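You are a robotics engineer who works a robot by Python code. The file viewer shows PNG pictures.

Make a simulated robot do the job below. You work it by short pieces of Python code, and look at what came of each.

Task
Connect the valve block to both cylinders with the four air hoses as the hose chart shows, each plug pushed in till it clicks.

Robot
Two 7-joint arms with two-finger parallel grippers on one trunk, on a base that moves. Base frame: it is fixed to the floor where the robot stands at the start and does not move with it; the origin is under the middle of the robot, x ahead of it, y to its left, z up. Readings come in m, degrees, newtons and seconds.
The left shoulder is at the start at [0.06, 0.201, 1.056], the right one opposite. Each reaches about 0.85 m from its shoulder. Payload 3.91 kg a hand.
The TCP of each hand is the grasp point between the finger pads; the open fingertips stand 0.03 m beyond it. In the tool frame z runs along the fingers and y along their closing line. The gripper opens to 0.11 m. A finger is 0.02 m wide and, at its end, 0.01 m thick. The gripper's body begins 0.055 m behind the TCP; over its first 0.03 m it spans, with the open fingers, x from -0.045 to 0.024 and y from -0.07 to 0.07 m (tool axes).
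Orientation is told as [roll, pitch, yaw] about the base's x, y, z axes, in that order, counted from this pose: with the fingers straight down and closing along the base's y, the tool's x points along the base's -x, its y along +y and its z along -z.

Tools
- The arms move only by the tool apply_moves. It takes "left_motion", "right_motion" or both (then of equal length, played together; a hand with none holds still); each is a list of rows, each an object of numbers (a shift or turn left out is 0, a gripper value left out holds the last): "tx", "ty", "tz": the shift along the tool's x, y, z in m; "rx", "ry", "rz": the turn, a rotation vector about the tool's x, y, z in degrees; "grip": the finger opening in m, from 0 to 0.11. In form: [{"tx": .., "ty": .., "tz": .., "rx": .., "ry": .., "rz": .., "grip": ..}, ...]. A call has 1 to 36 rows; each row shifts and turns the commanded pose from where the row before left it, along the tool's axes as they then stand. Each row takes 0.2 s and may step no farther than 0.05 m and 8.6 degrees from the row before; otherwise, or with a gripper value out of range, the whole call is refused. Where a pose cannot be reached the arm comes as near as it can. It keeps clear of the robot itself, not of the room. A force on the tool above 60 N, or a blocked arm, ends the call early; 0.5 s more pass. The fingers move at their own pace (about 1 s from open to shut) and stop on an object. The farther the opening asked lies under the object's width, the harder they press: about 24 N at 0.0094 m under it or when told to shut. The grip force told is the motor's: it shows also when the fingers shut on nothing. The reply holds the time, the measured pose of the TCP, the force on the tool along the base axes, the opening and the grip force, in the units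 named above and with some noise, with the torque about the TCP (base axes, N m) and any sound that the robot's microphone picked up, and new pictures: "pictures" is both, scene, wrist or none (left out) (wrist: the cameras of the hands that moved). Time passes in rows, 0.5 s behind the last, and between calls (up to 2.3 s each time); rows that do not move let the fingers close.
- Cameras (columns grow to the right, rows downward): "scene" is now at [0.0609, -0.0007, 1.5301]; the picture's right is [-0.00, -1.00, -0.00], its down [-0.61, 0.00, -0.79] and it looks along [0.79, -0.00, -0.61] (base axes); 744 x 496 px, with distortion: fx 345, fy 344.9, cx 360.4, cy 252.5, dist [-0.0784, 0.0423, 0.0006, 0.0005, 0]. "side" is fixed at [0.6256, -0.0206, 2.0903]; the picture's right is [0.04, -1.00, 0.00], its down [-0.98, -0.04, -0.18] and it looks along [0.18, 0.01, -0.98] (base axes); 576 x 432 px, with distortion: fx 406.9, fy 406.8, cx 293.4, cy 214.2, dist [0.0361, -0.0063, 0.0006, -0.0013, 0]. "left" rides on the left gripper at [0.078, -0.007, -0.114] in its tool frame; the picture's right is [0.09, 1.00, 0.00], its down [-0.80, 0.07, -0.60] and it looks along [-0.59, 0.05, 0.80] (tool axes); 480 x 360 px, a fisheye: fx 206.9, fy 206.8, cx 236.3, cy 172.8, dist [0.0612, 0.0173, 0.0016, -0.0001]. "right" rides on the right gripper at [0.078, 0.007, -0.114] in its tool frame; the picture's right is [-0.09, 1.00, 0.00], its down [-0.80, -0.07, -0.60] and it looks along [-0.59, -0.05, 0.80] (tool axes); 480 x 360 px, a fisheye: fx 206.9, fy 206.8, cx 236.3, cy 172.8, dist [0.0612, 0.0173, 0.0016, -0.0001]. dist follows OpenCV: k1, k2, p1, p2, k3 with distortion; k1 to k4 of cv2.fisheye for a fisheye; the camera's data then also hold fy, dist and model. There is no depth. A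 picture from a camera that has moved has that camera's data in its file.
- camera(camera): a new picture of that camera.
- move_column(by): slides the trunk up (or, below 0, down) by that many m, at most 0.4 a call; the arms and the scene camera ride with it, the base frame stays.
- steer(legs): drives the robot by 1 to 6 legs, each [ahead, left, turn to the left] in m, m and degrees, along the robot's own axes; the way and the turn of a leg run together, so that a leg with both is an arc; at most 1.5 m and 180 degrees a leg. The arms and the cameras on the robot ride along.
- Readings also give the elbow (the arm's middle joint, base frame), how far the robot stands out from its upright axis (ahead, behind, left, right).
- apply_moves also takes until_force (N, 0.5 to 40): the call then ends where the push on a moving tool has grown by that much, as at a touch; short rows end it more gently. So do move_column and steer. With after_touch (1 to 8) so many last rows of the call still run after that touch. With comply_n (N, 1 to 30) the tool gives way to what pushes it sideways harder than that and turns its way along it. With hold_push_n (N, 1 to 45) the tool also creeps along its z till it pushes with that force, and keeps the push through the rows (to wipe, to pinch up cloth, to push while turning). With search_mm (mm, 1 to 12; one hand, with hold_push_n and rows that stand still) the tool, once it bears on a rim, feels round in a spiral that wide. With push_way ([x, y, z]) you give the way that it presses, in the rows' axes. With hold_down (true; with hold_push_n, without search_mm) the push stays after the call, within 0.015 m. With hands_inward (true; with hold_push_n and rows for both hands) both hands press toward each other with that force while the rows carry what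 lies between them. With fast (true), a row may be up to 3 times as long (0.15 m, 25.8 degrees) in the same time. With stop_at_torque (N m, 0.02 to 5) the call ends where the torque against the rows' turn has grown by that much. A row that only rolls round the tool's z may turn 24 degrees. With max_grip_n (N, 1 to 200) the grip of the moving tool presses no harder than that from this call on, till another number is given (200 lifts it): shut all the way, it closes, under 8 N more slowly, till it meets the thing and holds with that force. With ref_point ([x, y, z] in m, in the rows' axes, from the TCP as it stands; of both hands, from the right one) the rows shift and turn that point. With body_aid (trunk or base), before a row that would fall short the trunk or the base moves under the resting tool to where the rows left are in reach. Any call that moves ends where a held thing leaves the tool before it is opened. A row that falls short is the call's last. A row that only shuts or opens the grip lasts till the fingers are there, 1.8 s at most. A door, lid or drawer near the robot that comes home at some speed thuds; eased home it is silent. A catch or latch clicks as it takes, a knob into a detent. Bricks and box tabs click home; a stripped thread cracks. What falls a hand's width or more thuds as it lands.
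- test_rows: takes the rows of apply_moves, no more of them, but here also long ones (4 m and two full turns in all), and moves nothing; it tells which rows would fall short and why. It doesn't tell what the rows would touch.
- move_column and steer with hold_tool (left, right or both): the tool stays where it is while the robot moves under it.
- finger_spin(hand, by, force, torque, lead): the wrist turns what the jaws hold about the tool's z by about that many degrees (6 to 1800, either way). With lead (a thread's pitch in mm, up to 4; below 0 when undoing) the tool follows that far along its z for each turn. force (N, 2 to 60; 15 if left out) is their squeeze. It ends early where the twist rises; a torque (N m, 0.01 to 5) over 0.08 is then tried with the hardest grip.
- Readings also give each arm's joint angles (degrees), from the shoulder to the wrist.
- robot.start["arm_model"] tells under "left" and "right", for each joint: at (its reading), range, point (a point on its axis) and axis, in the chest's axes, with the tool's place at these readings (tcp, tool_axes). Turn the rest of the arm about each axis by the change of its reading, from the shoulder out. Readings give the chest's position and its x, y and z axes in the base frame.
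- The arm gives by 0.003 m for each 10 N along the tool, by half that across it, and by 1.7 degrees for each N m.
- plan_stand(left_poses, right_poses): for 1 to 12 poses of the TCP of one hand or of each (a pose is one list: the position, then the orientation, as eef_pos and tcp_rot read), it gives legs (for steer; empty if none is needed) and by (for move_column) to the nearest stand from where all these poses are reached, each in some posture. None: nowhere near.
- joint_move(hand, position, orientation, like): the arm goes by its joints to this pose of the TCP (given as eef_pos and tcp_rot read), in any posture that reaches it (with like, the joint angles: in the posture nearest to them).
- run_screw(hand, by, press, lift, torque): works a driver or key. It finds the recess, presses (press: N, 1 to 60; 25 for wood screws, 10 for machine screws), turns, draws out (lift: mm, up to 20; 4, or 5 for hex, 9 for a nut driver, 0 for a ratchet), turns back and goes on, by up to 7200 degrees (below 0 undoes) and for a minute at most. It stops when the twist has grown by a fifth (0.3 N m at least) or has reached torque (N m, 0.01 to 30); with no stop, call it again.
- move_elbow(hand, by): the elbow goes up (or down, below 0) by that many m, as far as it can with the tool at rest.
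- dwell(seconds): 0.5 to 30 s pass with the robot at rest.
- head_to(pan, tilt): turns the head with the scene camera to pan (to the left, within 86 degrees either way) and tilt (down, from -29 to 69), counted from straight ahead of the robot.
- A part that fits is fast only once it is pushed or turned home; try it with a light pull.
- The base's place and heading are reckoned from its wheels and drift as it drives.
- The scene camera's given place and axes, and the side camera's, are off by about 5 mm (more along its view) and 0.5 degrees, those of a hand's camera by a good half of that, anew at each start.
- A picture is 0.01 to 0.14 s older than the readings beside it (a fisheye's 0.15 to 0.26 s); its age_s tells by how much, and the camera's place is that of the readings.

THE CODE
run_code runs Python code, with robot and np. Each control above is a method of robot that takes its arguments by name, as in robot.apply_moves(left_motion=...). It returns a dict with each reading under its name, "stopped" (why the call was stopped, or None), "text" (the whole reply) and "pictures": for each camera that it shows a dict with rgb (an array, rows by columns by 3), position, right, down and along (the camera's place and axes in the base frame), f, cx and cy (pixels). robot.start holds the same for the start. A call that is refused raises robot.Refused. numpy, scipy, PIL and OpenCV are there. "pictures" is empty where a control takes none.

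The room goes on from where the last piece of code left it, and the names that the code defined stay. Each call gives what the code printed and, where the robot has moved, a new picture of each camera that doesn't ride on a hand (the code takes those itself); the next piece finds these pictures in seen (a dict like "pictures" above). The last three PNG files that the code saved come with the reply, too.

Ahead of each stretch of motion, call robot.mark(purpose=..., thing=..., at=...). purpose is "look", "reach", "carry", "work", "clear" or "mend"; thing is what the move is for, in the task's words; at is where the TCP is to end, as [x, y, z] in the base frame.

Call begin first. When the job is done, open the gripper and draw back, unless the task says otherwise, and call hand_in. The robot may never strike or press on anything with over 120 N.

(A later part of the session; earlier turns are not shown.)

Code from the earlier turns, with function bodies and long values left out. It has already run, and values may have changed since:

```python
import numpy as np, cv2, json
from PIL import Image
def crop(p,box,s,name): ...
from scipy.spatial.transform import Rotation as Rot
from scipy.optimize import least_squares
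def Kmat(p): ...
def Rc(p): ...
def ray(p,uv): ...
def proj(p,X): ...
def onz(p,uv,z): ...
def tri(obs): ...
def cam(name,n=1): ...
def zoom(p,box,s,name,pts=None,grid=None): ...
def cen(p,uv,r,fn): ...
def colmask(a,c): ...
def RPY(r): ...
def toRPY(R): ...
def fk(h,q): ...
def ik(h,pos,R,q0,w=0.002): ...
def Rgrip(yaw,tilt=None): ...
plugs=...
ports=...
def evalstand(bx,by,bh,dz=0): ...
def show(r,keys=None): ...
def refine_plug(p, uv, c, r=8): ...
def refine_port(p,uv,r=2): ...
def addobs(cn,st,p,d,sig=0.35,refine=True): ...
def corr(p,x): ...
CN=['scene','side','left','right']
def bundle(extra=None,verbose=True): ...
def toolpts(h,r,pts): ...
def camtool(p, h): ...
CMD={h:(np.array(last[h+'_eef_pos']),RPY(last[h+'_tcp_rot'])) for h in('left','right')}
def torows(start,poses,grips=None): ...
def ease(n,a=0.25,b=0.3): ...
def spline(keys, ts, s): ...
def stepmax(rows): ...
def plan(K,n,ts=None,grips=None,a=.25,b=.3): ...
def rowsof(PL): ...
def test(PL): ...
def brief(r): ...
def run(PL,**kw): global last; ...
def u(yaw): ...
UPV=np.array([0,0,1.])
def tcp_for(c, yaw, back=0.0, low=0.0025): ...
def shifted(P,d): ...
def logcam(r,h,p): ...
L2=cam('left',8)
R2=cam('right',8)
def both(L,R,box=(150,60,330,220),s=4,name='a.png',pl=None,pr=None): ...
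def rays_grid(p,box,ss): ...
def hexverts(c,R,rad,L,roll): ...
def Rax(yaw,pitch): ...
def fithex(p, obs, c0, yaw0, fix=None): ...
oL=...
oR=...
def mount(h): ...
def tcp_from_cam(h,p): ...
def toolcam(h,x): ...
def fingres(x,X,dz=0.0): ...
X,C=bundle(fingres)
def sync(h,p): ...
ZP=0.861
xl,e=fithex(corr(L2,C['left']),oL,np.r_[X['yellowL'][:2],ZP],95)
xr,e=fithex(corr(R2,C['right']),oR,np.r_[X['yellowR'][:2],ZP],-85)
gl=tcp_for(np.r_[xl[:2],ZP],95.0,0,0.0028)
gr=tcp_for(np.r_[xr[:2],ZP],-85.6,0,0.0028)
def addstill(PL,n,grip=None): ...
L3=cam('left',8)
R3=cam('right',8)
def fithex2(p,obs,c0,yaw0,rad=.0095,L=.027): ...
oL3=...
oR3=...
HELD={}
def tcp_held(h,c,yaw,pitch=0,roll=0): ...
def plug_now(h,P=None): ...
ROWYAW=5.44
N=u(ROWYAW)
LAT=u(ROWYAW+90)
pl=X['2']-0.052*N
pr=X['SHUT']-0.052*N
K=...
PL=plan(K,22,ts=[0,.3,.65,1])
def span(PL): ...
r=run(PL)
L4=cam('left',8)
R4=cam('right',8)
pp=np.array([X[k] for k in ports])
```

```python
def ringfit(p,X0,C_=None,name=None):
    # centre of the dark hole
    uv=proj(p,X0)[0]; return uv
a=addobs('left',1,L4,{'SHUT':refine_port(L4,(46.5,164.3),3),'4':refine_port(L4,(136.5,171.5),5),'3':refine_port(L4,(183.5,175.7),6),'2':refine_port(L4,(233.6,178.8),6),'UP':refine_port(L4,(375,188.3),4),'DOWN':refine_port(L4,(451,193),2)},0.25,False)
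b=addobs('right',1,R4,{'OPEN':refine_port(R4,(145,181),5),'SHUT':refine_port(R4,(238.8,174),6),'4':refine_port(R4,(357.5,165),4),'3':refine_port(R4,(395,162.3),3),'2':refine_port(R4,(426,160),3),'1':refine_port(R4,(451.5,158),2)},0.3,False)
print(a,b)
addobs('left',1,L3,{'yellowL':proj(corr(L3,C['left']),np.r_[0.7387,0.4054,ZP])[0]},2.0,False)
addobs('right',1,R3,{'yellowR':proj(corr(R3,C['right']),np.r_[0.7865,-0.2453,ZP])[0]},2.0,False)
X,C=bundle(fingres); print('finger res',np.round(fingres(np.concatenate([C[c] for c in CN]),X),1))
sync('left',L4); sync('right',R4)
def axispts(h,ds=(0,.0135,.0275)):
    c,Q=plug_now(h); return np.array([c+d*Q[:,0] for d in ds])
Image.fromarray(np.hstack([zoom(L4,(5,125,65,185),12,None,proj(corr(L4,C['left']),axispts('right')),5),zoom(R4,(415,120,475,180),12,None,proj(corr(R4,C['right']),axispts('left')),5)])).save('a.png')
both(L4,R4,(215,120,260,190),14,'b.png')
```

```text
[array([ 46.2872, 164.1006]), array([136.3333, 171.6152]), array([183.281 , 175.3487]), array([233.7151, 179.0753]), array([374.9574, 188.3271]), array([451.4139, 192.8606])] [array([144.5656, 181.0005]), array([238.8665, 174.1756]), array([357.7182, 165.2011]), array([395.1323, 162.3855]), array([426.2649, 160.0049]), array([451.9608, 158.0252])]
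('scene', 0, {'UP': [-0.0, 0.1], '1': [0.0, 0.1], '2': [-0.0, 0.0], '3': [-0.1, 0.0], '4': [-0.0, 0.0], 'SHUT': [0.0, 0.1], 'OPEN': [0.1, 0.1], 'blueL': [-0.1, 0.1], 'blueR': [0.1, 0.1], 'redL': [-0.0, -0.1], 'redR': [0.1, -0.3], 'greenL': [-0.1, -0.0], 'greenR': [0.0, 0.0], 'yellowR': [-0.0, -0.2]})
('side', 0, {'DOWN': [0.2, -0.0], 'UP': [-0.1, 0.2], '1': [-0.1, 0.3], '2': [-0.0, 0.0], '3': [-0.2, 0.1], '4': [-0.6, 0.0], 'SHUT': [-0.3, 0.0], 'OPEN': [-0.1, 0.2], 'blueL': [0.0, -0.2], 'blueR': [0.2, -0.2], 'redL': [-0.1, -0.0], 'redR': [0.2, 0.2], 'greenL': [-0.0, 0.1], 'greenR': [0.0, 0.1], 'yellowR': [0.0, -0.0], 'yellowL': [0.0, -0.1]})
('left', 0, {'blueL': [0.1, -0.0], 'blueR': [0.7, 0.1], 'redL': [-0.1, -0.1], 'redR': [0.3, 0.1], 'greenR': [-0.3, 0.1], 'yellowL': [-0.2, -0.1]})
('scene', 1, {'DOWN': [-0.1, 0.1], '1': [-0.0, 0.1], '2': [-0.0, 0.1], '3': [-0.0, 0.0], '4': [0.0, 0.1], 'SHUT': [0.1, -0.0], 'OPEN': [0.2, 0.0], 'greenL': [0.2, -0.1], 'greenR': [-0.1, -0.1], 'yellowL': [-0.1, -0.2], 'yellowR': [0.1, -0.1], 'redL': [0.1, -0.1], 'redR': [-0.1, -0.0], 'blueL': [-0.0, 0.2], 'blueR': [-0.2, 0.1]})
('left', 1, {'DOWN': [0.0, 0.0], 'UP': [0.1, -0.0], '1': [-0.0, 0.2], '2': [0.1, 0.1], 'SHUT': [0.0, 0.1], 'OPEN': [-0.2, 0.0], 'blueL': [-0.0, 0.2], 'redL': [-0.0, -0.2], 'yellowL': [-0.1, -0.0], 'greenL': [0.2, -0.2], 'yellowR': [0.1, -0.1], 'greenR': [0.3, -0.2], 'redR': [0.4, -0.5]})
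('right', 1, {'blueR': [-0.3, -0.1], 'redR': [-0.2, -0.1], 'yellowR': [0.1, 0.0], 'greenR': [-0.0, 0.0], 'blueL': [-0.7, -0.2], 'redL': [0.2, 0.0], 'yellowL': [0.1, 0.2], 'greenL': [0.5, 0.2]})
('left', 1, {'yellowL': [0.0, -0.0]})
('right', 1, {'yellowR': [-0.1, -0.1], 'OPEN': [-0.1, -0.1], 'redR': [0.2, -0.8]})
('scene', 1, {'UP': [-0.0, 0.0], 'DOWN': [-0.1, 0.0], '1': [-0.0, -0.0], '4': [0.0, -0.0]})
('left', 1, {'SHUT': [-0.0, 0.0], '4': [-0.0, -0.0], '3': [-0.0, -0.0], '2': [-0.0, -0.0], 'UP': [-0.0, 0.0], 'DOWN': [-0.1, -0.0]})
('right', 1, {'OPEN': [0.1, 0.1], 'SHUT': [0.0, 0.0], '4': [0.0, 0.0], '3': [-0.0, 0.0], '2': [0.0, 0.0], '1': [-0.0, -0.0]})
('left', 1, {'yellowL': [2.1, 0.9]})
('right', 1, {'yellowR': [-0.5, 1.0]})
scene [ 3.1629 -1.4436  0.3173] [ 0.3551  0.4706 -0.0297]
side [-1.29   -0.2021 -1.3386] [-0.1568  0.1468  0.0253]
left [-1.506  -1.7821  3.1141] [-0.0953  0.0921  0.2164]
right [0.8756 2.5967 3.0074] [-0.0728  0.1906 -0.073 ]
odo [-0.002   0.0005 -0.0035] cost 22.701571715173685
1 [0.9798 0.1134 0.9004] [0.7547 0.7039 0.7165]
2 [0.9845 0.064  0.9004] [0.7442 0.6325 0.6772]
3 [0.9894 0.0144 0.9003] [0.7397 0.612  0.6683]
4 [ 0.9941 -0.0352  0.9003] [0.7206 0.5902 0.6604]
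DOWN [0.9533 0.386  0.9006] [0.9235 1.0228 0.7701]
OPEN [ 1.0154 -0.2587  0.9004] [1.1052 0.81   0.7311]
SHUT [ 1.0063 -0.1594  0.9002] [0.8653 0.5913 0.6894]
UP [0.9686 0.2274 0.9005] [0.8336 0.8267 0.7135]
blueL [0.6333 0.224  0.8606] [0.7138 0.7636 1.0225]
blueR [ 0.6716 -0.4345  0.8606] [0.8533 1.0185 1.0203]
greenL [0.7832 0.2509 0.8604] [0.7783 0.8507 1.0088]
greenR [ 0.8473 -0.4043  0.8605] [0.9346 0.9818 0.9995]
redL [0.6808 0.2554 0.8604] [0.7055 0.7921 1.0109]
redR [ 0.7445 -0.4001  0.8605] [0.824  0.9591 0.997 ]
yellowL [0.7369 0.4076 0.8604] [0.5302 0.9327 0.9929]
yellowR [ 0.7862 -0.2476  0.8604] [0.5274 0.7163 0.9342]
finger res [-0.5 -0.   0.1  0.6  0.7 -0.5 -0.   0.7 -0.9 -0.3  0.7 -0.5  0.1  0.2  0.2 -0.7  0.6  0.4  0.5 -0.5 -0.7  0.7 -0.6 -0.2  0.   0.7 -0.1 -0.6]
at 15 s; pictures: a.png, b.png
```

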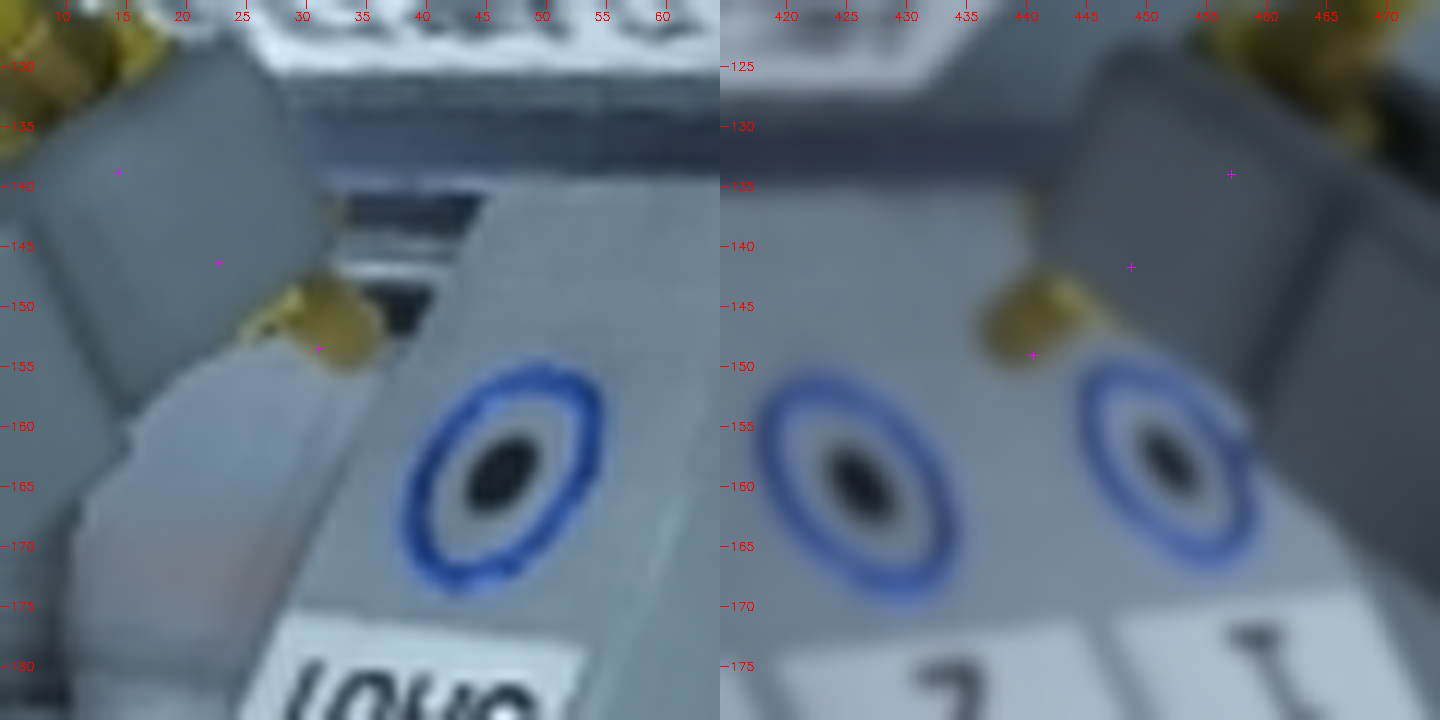

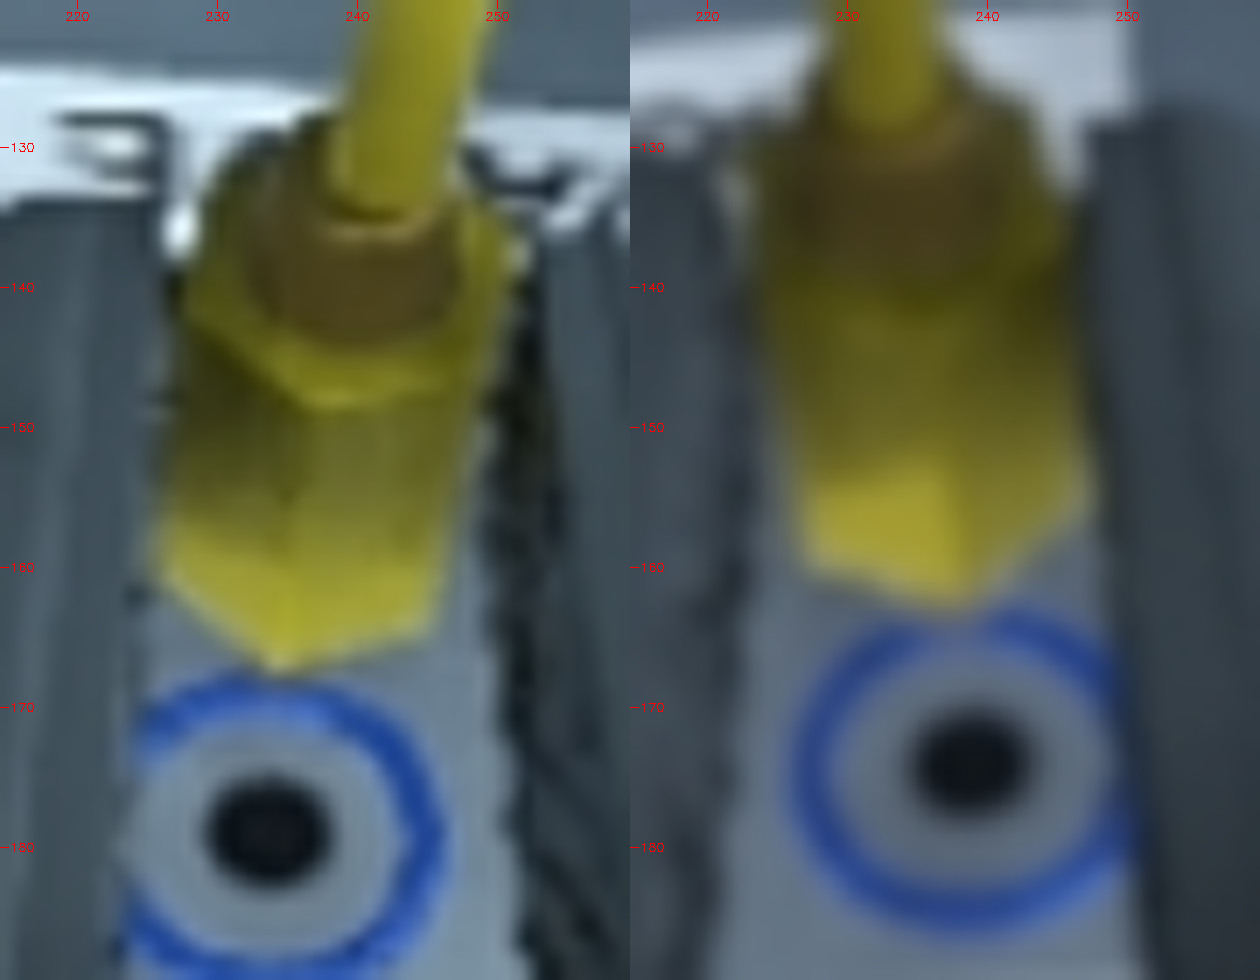

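```python
from scipy.spatial import ConvexHull
TIPL=0.0275; TIPR=0.0035
def tiphull(p,c,Q,tl=TIPL,tr=TIPR):
    a=np.linspace(0,2*np.pi,24,endpoint=False); ring=np.stack([0*a,np.cos(a),np.sin(a)],1)
    pts=np.vstack([ring*tr+[.010,0,0],ring*tr+[tl-.0012,0,0],ring*(tr-.001)+[tl,0,0]])@Q.T+c
    uv=proj(p,pts); H=ConvexHull(uv); return uv[H.vertices],H.equations
def fitheld(h,own,vobs,cross,sil,ref=None,free=0.0007):
    P=tcp_from_cam(h,own); po=corr(own,C[h]); pc=corr(cross,C['left' if h=='right' else 'right']) if cross is not None else None
    c0,Q0=plug_now(h,P)
    def pose(x):
        Q=Q0@Rax(x[3],x[4]); return c0+Q0@(x[:3]+[-.003,0,0])-Q@np.array([-.003,0,0]),Q
    def f(x):
        c,Q=pose(x); V=hexverts(c,Q,.0093,.0267,x[5])
        r=[(proj(po,V[k])[0]-np.array(uv))/0.5 for k,uv in vobs.items()]
        if sil:
            _,E=tiphull(pc,c,Q); r.append((np.c_[np.array(sil),np.ones(len(sil))]@E.T).max(1)/0.5)
        r.append(x[:5]/[.0015,.0005,free*2,1,6]); return np.concatenate(r)
    s=least_squares(f,np.r_[0,0,0,0,0,HELD[h][2]],x_scale=[.001,.001,.001,1,1,1]); c,Q=pose(s.x)
    print(h,'shift mm',s.x[:3]*1000,'yaw,pitch,roll',s.x[3:],'res',np.round(s.fun,1))
    return c,Q,s.x[5],P
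def offs(c,Q,port):
    tip=c+TIPL*Q[:,0]; d=tip-X[port]
    return 'tip-port: ahead %.1f left %.1f up %.1f mm; yaw %.1f pitch %.1f'%(d@N*1000,d@LAT*1000,d[2]*1000,np.degrees(np.arctan2(Q[1,0],Q[0,0]))-ROWYAW,np.degrees(np.arcsin(Q[2,0])))
oL4={(0,0):(237,148.7),(0,1):(227,141.8),(0,5):(249.3,146),(0,2):(230,132),(0,4):(251.3,135.8),(1,0):(234.4,167.8),(1,1):(225.5,160.7),(1,5):(245.2,164.8)}
oR4={(0,0):(236,142.5),(0,4):(243.3,127),(0,5):(246,136),(0,2):(222,130.5),(1,0):(238.2,163.3),(1,1):(227.3,160.2),(1,5):(247.3,156.2)}
sL=[(436,147.5),(437,149.8),(439.5,150.7),(442,149.7),(437.5,144.7),(440,143)]
sR=[(36.3,151.5),(35.5,154),(33,155.5),(30,154),(35,149.5),(32.5,147.8)]
for h,pt in(('left','2'),('right','SHUT')): print('prior',offs(*plug_now(h),pt))
fl0=fitheld('left',L4,oL4,None,None); print(offs(*fl0[:2],'2')); fr0=fitheld('right',R4,oR4,None,None); print(offs(*fr0[:2],'SHUT'))
fl=fitheld('left',L4,oL4,R4,sL); print(offs(*fl[:2],'2')); fr=fitheld('right',R4,oR4,L4,sR); print(offs(*fr[:2],'SHUT'))
Image.fromarray(np.hstack([zoom(L4,(15,135,50,170),20,None,tiphull(corr(L4,C['left']),*fr[:2])[0],5),zoom(R4,(425,130,460,165),20,None,tiphull(corr(R4,C['right']),*fl[:2])[0],5)])).save('a.png')
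```

```text
prior tip-port: ahead -24.8 left 1.1 up 0.4 mm; yaw 0.4 pitch 0.3
prior tip-port: ahead -25.2 left -0.2 up 1.3 mm; yaw -0.1 pitch 0.1
left shift mm [ 1.1241 -0.004  -0.3942] yaw,pitch,roll [-0.0313 -1.1809  8.4777] res [-0.   0.9 -0.1 -0.5  0.4  0.1 -0.8 -1.   0.3  0.  -0.1 -0.   0.4  0.4 -0.1  0.1  0.7 -0.  -0.3 -0.  -0.2]
tip-port: ahead -23.7 left 1.1 up -0.6 mm; yaw 0.4 pitch -0.9
right shift mm [ 1.3961  0.1798 -0.8593] yaw,pitch,roll [-0.3314  0.3017 -7.8664] res [-0.2  1.4  0.4 -1.6  0.1 -0.1 -0.8 -0.6  0.3 -0.1  0.4  0.2 -0.4  0.8  0.9  0.4 -0.6 -0.3  0.1]
tip-port: ahead -23.8 left -0.2 up 0.6 mm; yaw -0.5 pitch 0.4
left shift mm [ 2.8874  0.0445 -1.6661] yaw,pitch,roll [-0.3156 -1.1299  8.1454] res [ 0.2  0.8  0.2 -0.3  0.2  0.1 -0.6 -0.6 -0.2  0.3 -0.3 -0.6  0.4  0.1 -0.5 -0.4  0.7  0.4 -0.3  0.2  0.8 -0.   1.9  0.1 -1.2 -0.3 -0.2]
tip-port: ahead -22.0 left 1.0 up -1.8 mm; yaw 0.1 pitch -0.9
right shift mm [ 3.6499  0.14   -2.5575] yaw,pitch,roll [-0.0539  0.26   -7.5698] res [-0.3  1.4  0.2 -1.  -0.2  0.1 -0.1 -0.2  0.4 -0.8  1.  -0.5 -0.5  0.3  0.7  0.2 -0.  -0.1  0.9  0.1  2.4  0.3 -1.8 -0.1  0. ]
tip-port: ahead -21.6 left -0.0 up -1.1 mm; yaw -0.2 pitch 0.3
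at 15 s; pictures: a.png
```

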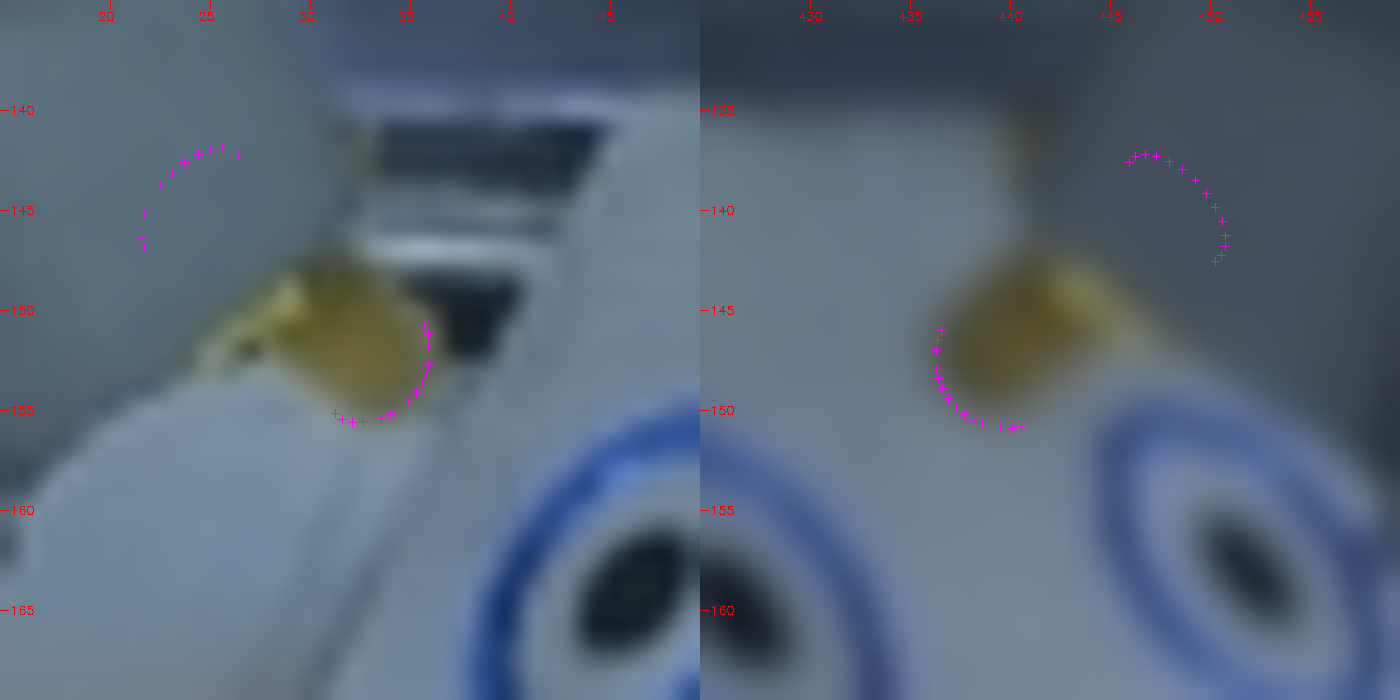

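```python
def setheld(h,fit):
    c,Q,roll,(t,R)=fit; HELD[h]=(R.T@(c-t),R.T@Q,roll)
setheld('left',fl); setheld('right',fr); print(HELD['left'][0]*1000,HELD['right'][0]*1000)
def at_depth(h,port,d,dz=0,dl=0): # TCP pose with the tip d past the port's face
    c=X[port]+(d-TIPL)*N+dz*UPV+dl*LAT
    ch,Q=HELD[h][:2]; ax=Q[:,0]
    # keep the tool's y level
    tilt=np.degrees(np.arctan2(ax[2],-ax[0])); yaw=ROWYAW-np.degrees(np.arcsin(ax[1]))
    R=Rgrip(yaw,tilt); return (c-R@ch,R)
def insplan(h,port,ds,**k): return {h:([at_depth(h,port,d,**k) for d in ds],None)}
def state(h,port,n=4):
    p=cam(h,n); P=tcp_from_cam(h,p); print(h,offs(*plug_now(h,P),port)); return p,P
ds=[-.018,-.012,-.007,-.004,-.002,0,.002,.004,.006,.008,.010,.012,.014,.0155,.017]
PL=insplan('left','2',ds,dz=0.0001); print(toRPY(PL['left'][0][0][1])); 
robot.mark(purpose='work',thing='yellow plug into valve port 2',at=PL['left'][0][-1][0].tolist())
r=run(PL,until_force=18)
L5,P=state('left','2'); R5=cam('right',4); logcam(r,'left',L5)
Image.fromarray(np.hstack([zoom(L5,(195,110,285,200),8,None,None,10),zoom(R5,(405,115,477,187),10,None,None,10)])).save('a.png')
```

```text
[-2.1528  0.021  29.2489] [-2.9546  0.2871 29.0903]
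[  0.     -25.919    5.6696]
t 18.6 stopped None
left [0.9545 0.0611 0.9254] [0.5, -24.7, 5.3] err mm [-4.9 -0.4 -0.5] F [-13.7, 2.6, -0.2] M [0.1, 0.35, 0.13] open 0.0177 24.5 q [-20.2, 58.6, 3.9, 69.0, -45.9, 44.5, 49.0]
right [ 0.9422 -0.1648  0.9237] [0.2, -25.2, 5.3] err mm [-0.3  1.  -0.3] F [-0.5, 0.5, 0.1] M [-0.01, -0.01, -0.01] open 0.0177 23.8 q [23.8, 46.8, 37.7, 88.7, -72.0, 45.7, 44.8]
  | left joints allow a turn about the tool's z of: [230.0, -180.0]
left tip-port: ahead 11.3 left 0.3 up -0.2 mm; yaw 0.1 pitch -1.0
left cam in tool (reading) [  78.623    -7.5283 -114.3827]  (cmd) [  80.8823   -7.6814 -117.7397] [-29.7382 -26.9722  81.7105] [-29.0595 -25.8688  82.379 ]
at 19 s; pictures: scene, side, a.png
```

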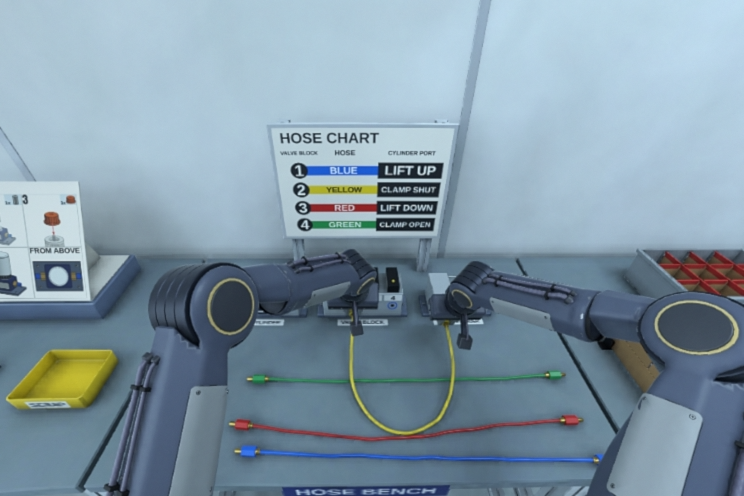

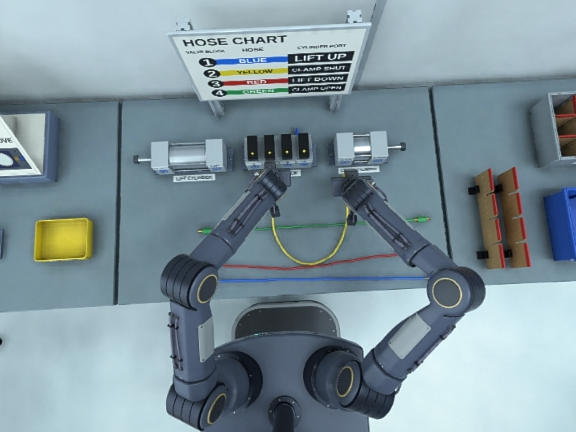

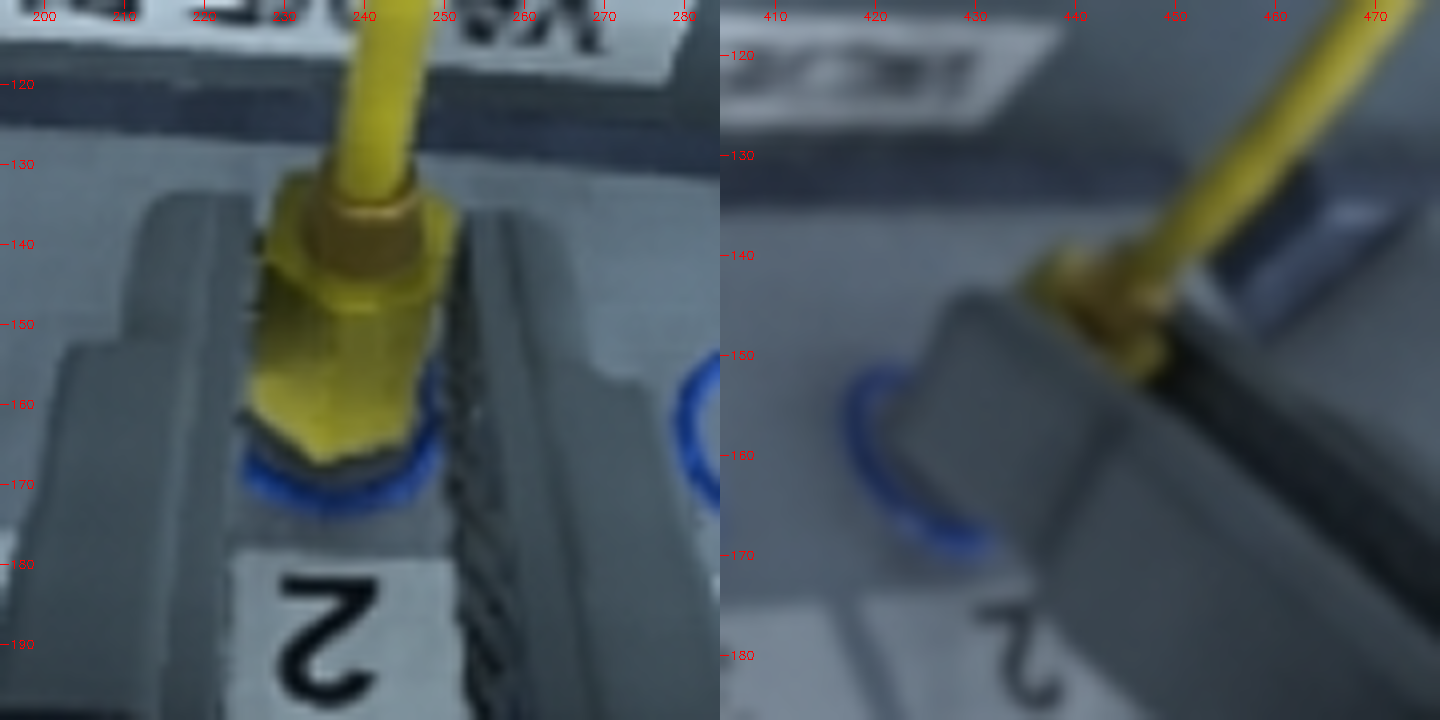

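```python
PL=insplan('left','2',[.0185,.020,.0215,.0225],dz=0.0001)
r=run(PL,until_force=16); print(r['text'][-300:])
L5,P=state('left','2'); R5=cam('right',4)
Image.fromarray(np.hstack([zoom(L5,(195,110,285,200),8,None,None,10),zoom(R5,(405,115,477,187),10,None,None,10)])).save('a.png')
```

```text
t 19.6 stopped None
left [0.9596 0.0604 0.9261] [0.5, -24.7, 5.4] err mm [-5.3 -1.6  0.2] F [-17.3, 2.2, -0.2] M [0.06, 0.33, 0.13] open 0.0177 24.0 q [-19.7, 59.2, 4.2, 67.6, -45.6, 45.0, 47.9]
right [ 0.9421 -0.165   0.9238] [0.2, -25.2, 5.2] err mm [-0.4  0.8 -0.2] F [0.3, -0.3, -0.5] M [-0.01, 0.03, 0.02] open 0.0177 23.9 q [23.8, 46.8, 37.7, 88.7, -72.0, 45.7, 44.8]
  | left joints allow a turn about the tool's z of: [230.0, -180.0]
  | heard: snap
runk travel left (down, up): [-0.5, 0.09]
robot x, y, heading: [0.3133, -0.0051, 5.3]
stands out: [0.669, 0.287, 0.291, 0.456]
chest position: [0.3161, -0.0066, 1.0564]
chest axes: [[0.9958, 0.0916, -0.0009], [-0.0916, 0.9958, 0.0004], [0.0009, -0.0003, 1.0]]
head pan, tilt: [-0.1, 37.5]
heard: snap
left tip-port: ahead 16.7 left -0.8 up -0.1 mm; yaw -0.1 pitch -1.2
at 20 s; pictures: scene, side, a.png
```

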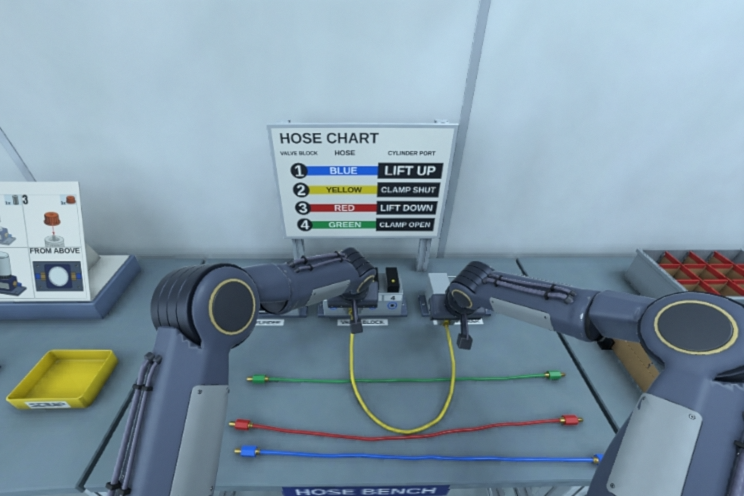

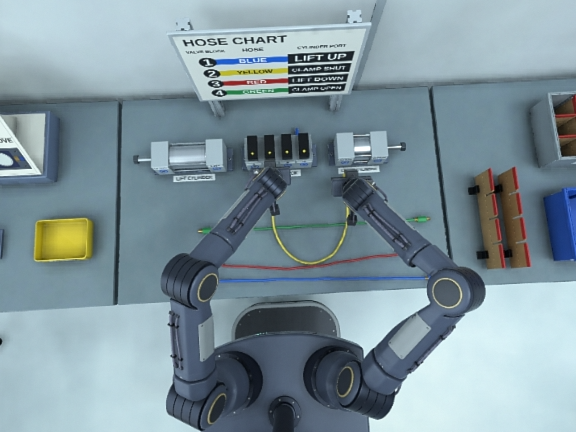

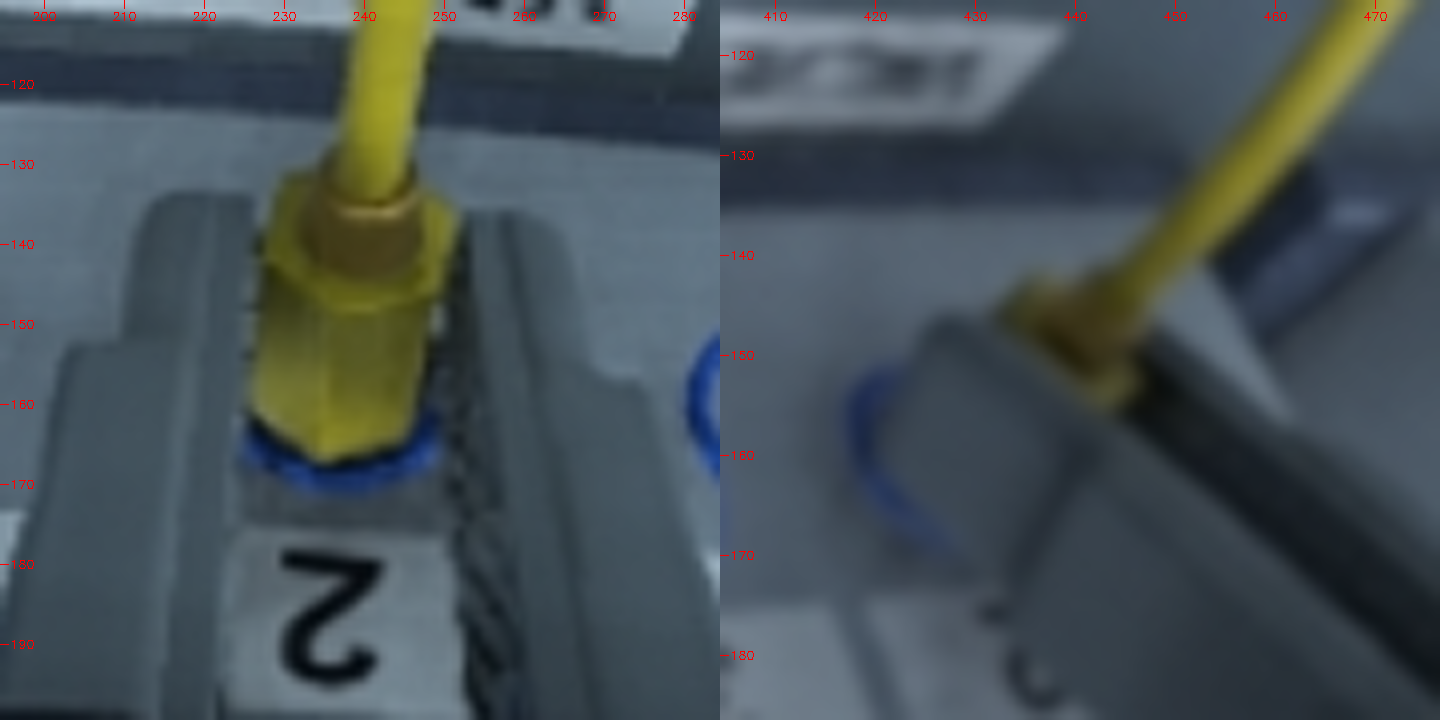

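```python
ds=[-.018,-.012,-.007,-.004,-.002,0,.002,.004,.006,.008,.010,.012,.014,.016,.018,.0195,.021,.0225]
PL=insplan('right','SHUT',ds); PL.update(insplan('left','2',[.0205,.0185,.017]+[.017]*(len(ds)-3),dz=0.0001))
robot.mark(purpose='work',thing='yellow plug into CLAMP SHUT port',at=PL['right'][0][-1][0].tolist())
r=run(PL,until_force=26)
R6,P=state('right','SHUT'); L6,P=state('left','2'); logcam(r,'left',L6); logcam(r,'right',R6)
both(L6,R6,(195,110,285,200),8,'a.png')
```

```text
t 23.4 stopped None
left [0.9594 0.0605 0.9258] [0.3, -25.3, 5.3] err mm [-0.  -1.  -0.1] F [-2.9, 1.4, -1.4] M [0.02, 0.21, 0.04] open 0.0177 24.0 q [-19.9, 58.8, 4.0, 68.3, -45.9, 44.2, 48.3]
right [ 0.9817 -0.1618  0.9262] [-0.4, -23.9, 5.5] err mm [-4.8 -0.2  0.9] F [-18.0, -3.6, -1.2] M [-0.11, 0.37, -0.01] open 0.0177 24.5 q [21.5, 52.4, 39.0, 77.4, -69.4, 51.3, 37.8]
  | left joints allow a turn about the tool's z of: [230.0, -180.0]
  | right joints allow a turn about the tool's z of: [210.0, -210.0]
  | heard: snap
right tip-port: ahead 16.2 left -1.9 up -0.9 mm; yaw -0.1 pitch -0.9
left tip-port: ahead 15.8 left -0.3 up -0.8 mm; yaw -0.3 pitch -0.6
left cam in tool (reading) [  79.3391   -6.0183 -113.7463]  (cmd) [  78.2967   -6.8429 -114.593 ] [-29.4454 -27.0206  81.8577] [-29.0453 -26.5345  82.3421]
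right cam in tool (reading) [  79.715     4.8059 -112.9107]  (cmd) [  81.7696    5.8556 -116.9832] [-27.7602 -30.1646  91.5223] [-26.6661 -29.7532  91.5528]
at 23 s; pictures: scene, side, a.png
```

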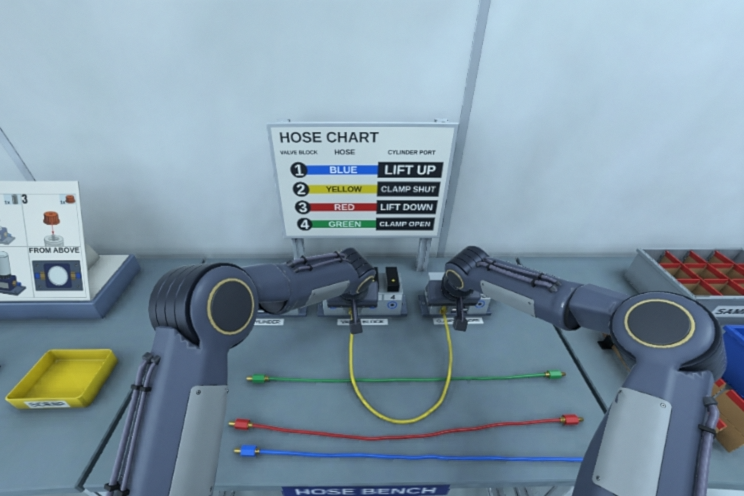

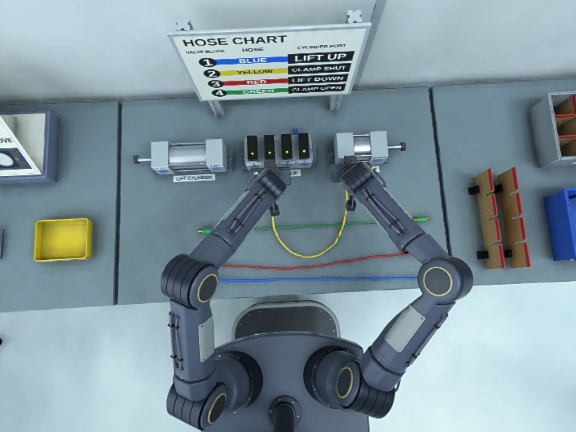

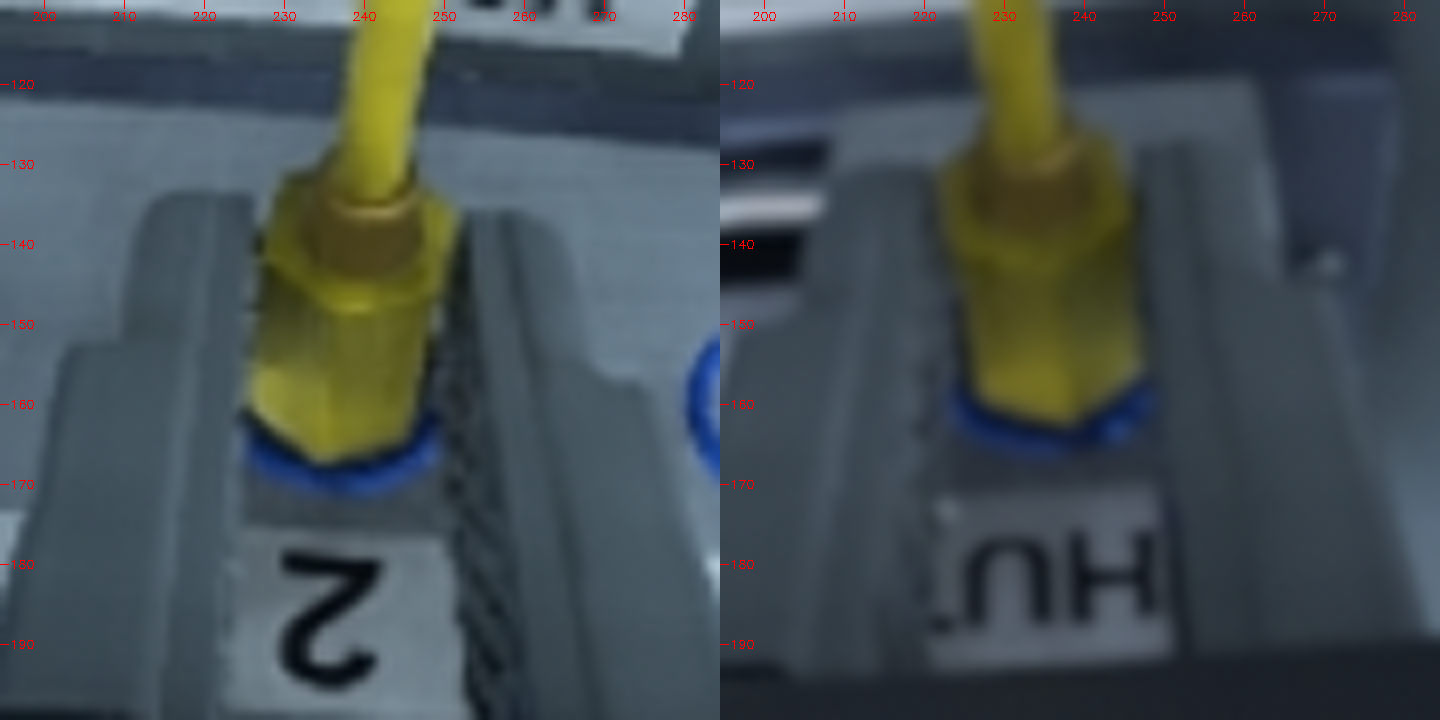

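```python
PL=insplan('right','SHUT',[.019,.016,.014,.0125,.0125,.0125,.0125],dl=-.0005); PL.update(insplan('left','2',[.016,.015,.0137,.0125,.0125,.0125,.0125]))
robot.mark(purpose='work',thing='light pull on both yellow plugs',at=PL['right'][0][-1][0].tolist())
r=run(PL)
R6,P=state('right','SHUT'); L6,P=state('left','2')
both(L6,R6,(195,110,285,200),8,'a.png')
S3=cam('scene',4); D3=cam('side',4)
zoom(S3,(200,340,620,480),4,'b.png',proj(corr(S3,C['scene']),[X[k] for k in plugs]),20)
```

```text
t 24.9 stopped None
left [0.9586 0.0625 0.9244] [0.1, -26.0, 5.3] err mm [ 3.6  1.4 -1.4] F [6.5, 1.8, -3.2] M [0.0, -0.02, 0.03] open 0.0177 23.8 q [-20.5, 57.8, 3.3, 70.2, -46.6, 42.9, 49.7]
right [ 0.979  -0.1632  0.9257] [-0.2, -25.0, 5.6] err mm [ 2.4 -0.2  0.4] F [5.0, 0.3, -5.9] M [0.04, 0.07, 0.05] open 0.0177 24.0 q [21.9, 51.2, 38.6, 79.6, -70.4, 49.4, 39.5]
  | left joints allow a turn about the tool's z of: [230.0, -180.0]
  | right joints allow a turn about the tool's z of: [210.0, -210.0]
right tip-port: ahead 14.8 left -0.9 up -1.2 mm; yaw -0.1 pitch 0.1
left tip-port: ahead 16.7 left 0.1 up -0.1 mm; yaw -0.3 pitch -0.1
at 25 s; pictures: scene, side, a.png, b.png
```

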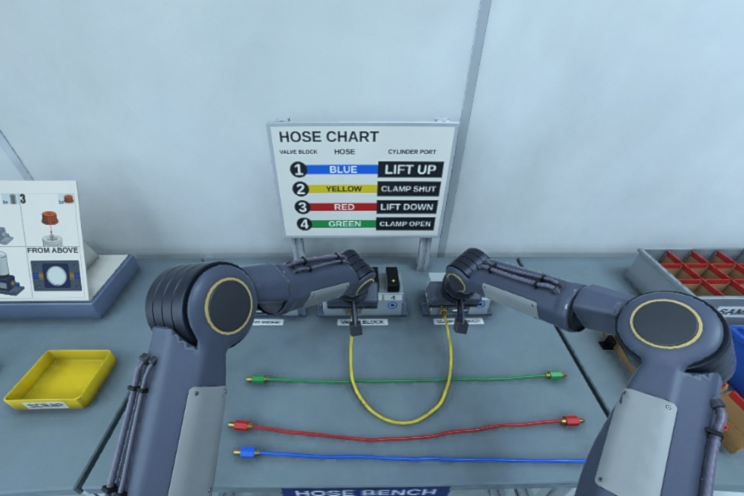

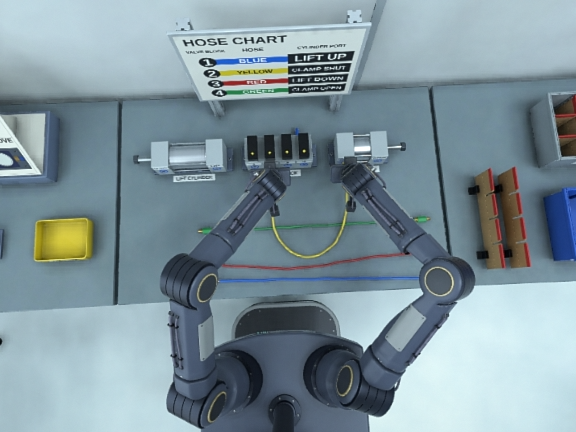

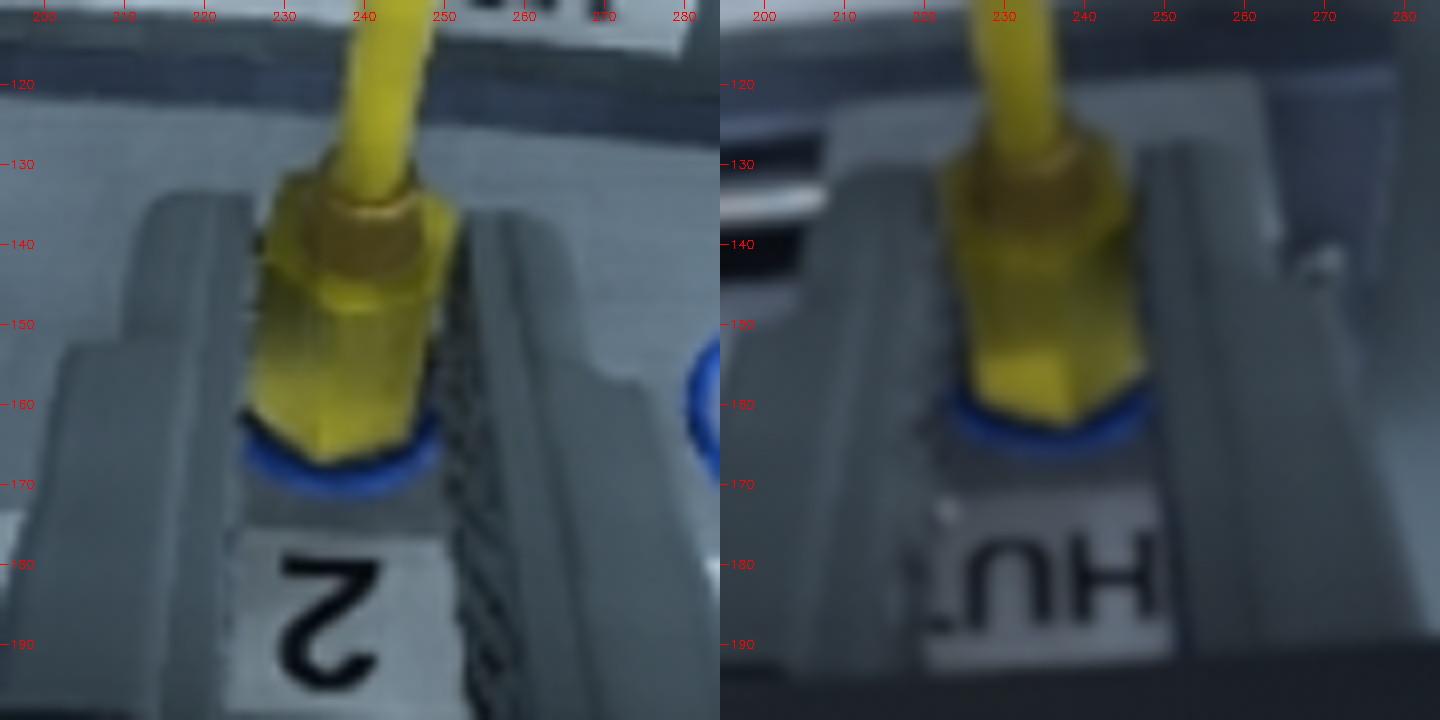

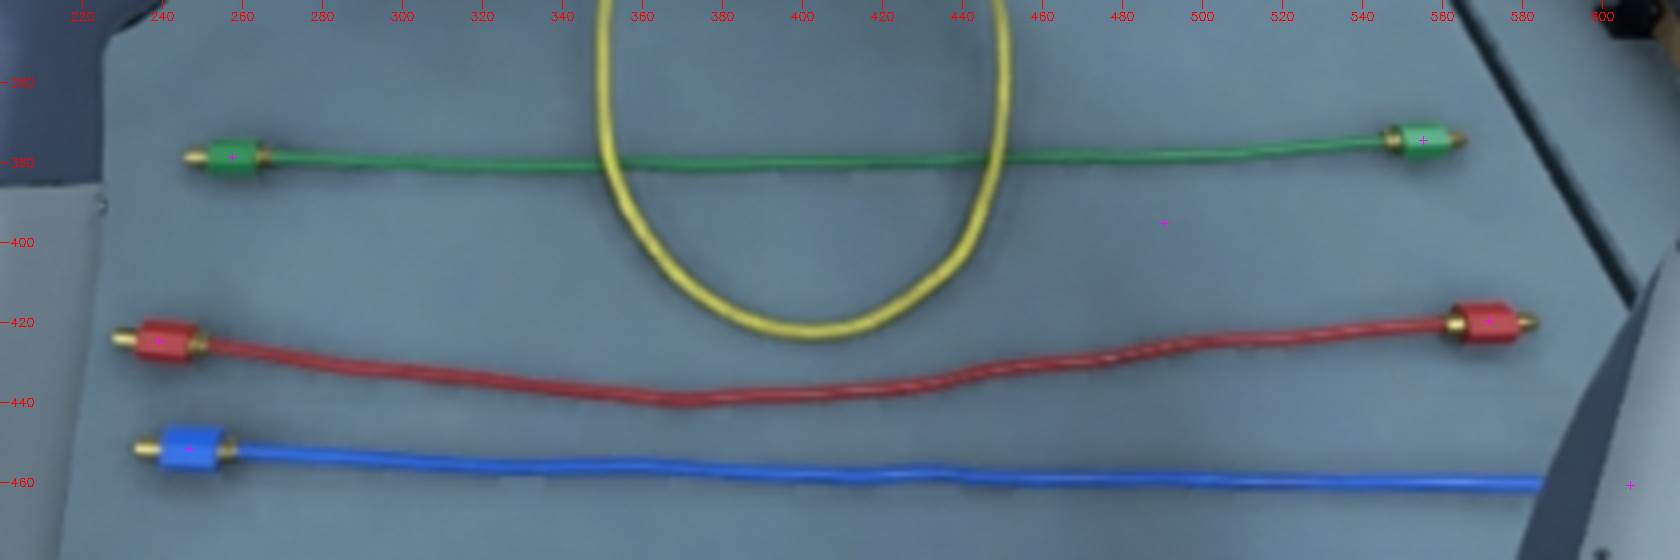

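```python
ZP=0.860
def release_plan(hp,dzs):
    PL={}
    for h,port in hp.items():
        a=at_depth(h,port,.0155,dz=dzs[h]); z=a[1][:,2]
        poses=[a,a,a]+[shifted(a,-s*z) for s in(.004,.014,.030)]
        PL[h]=(poses,[None,.036,.036,.036,.038,.040])
    return PL
PL=release_plan({'left':'2','right':'SHUT'},{'left':-.0005,'right':-.001})
robot.mark(purpose='clear',thing='yellow hose plugs',at=PL['left'][0][-1][0].tolist())
gl=tcp_for(np.r_[X['greenL'][:2],ZP],96.5,0,0.003); gr=tcp_for(np.r_[X['greenR'][:2],ZP],-83,0,0.003)
def mid(a,b,f,dz=0,fy=None):
    ea,eb=toRPY(a[1]),toRPY(b[1]); fy=f if fy is None else fy
    return (a[0]*(1-f)+b[0]*f+dz*UPV,RPY(ea*(1-fy)+eb*fy))
def reach_plan(G,n,up=.05,dz=.035):
    K={}
    for h,g in G.items():
        e=shifted(g,up*UPV); K[h]=[mid(CMD[h],e,.45,dz),e]
    return plan(K,n,ts=[0,.45,1],grips={h:.042 for h in G},a=.15,b=.3)
save=dict(CMD)
for h in PL: CMD[h]=PL[h][0][-1]
PL2=reach_plan({'left':gl,'right':gr},16); CMD.update(save)
test({h:(PL[h][0]+PL2[h][0],None) for h in PL})
```

```text
{'left_motion': array([0.02 , 7.152]), 'right_motion': array([0.022, 6.969])}
every row is in reach
at 25 s; pictures: scene, side
```

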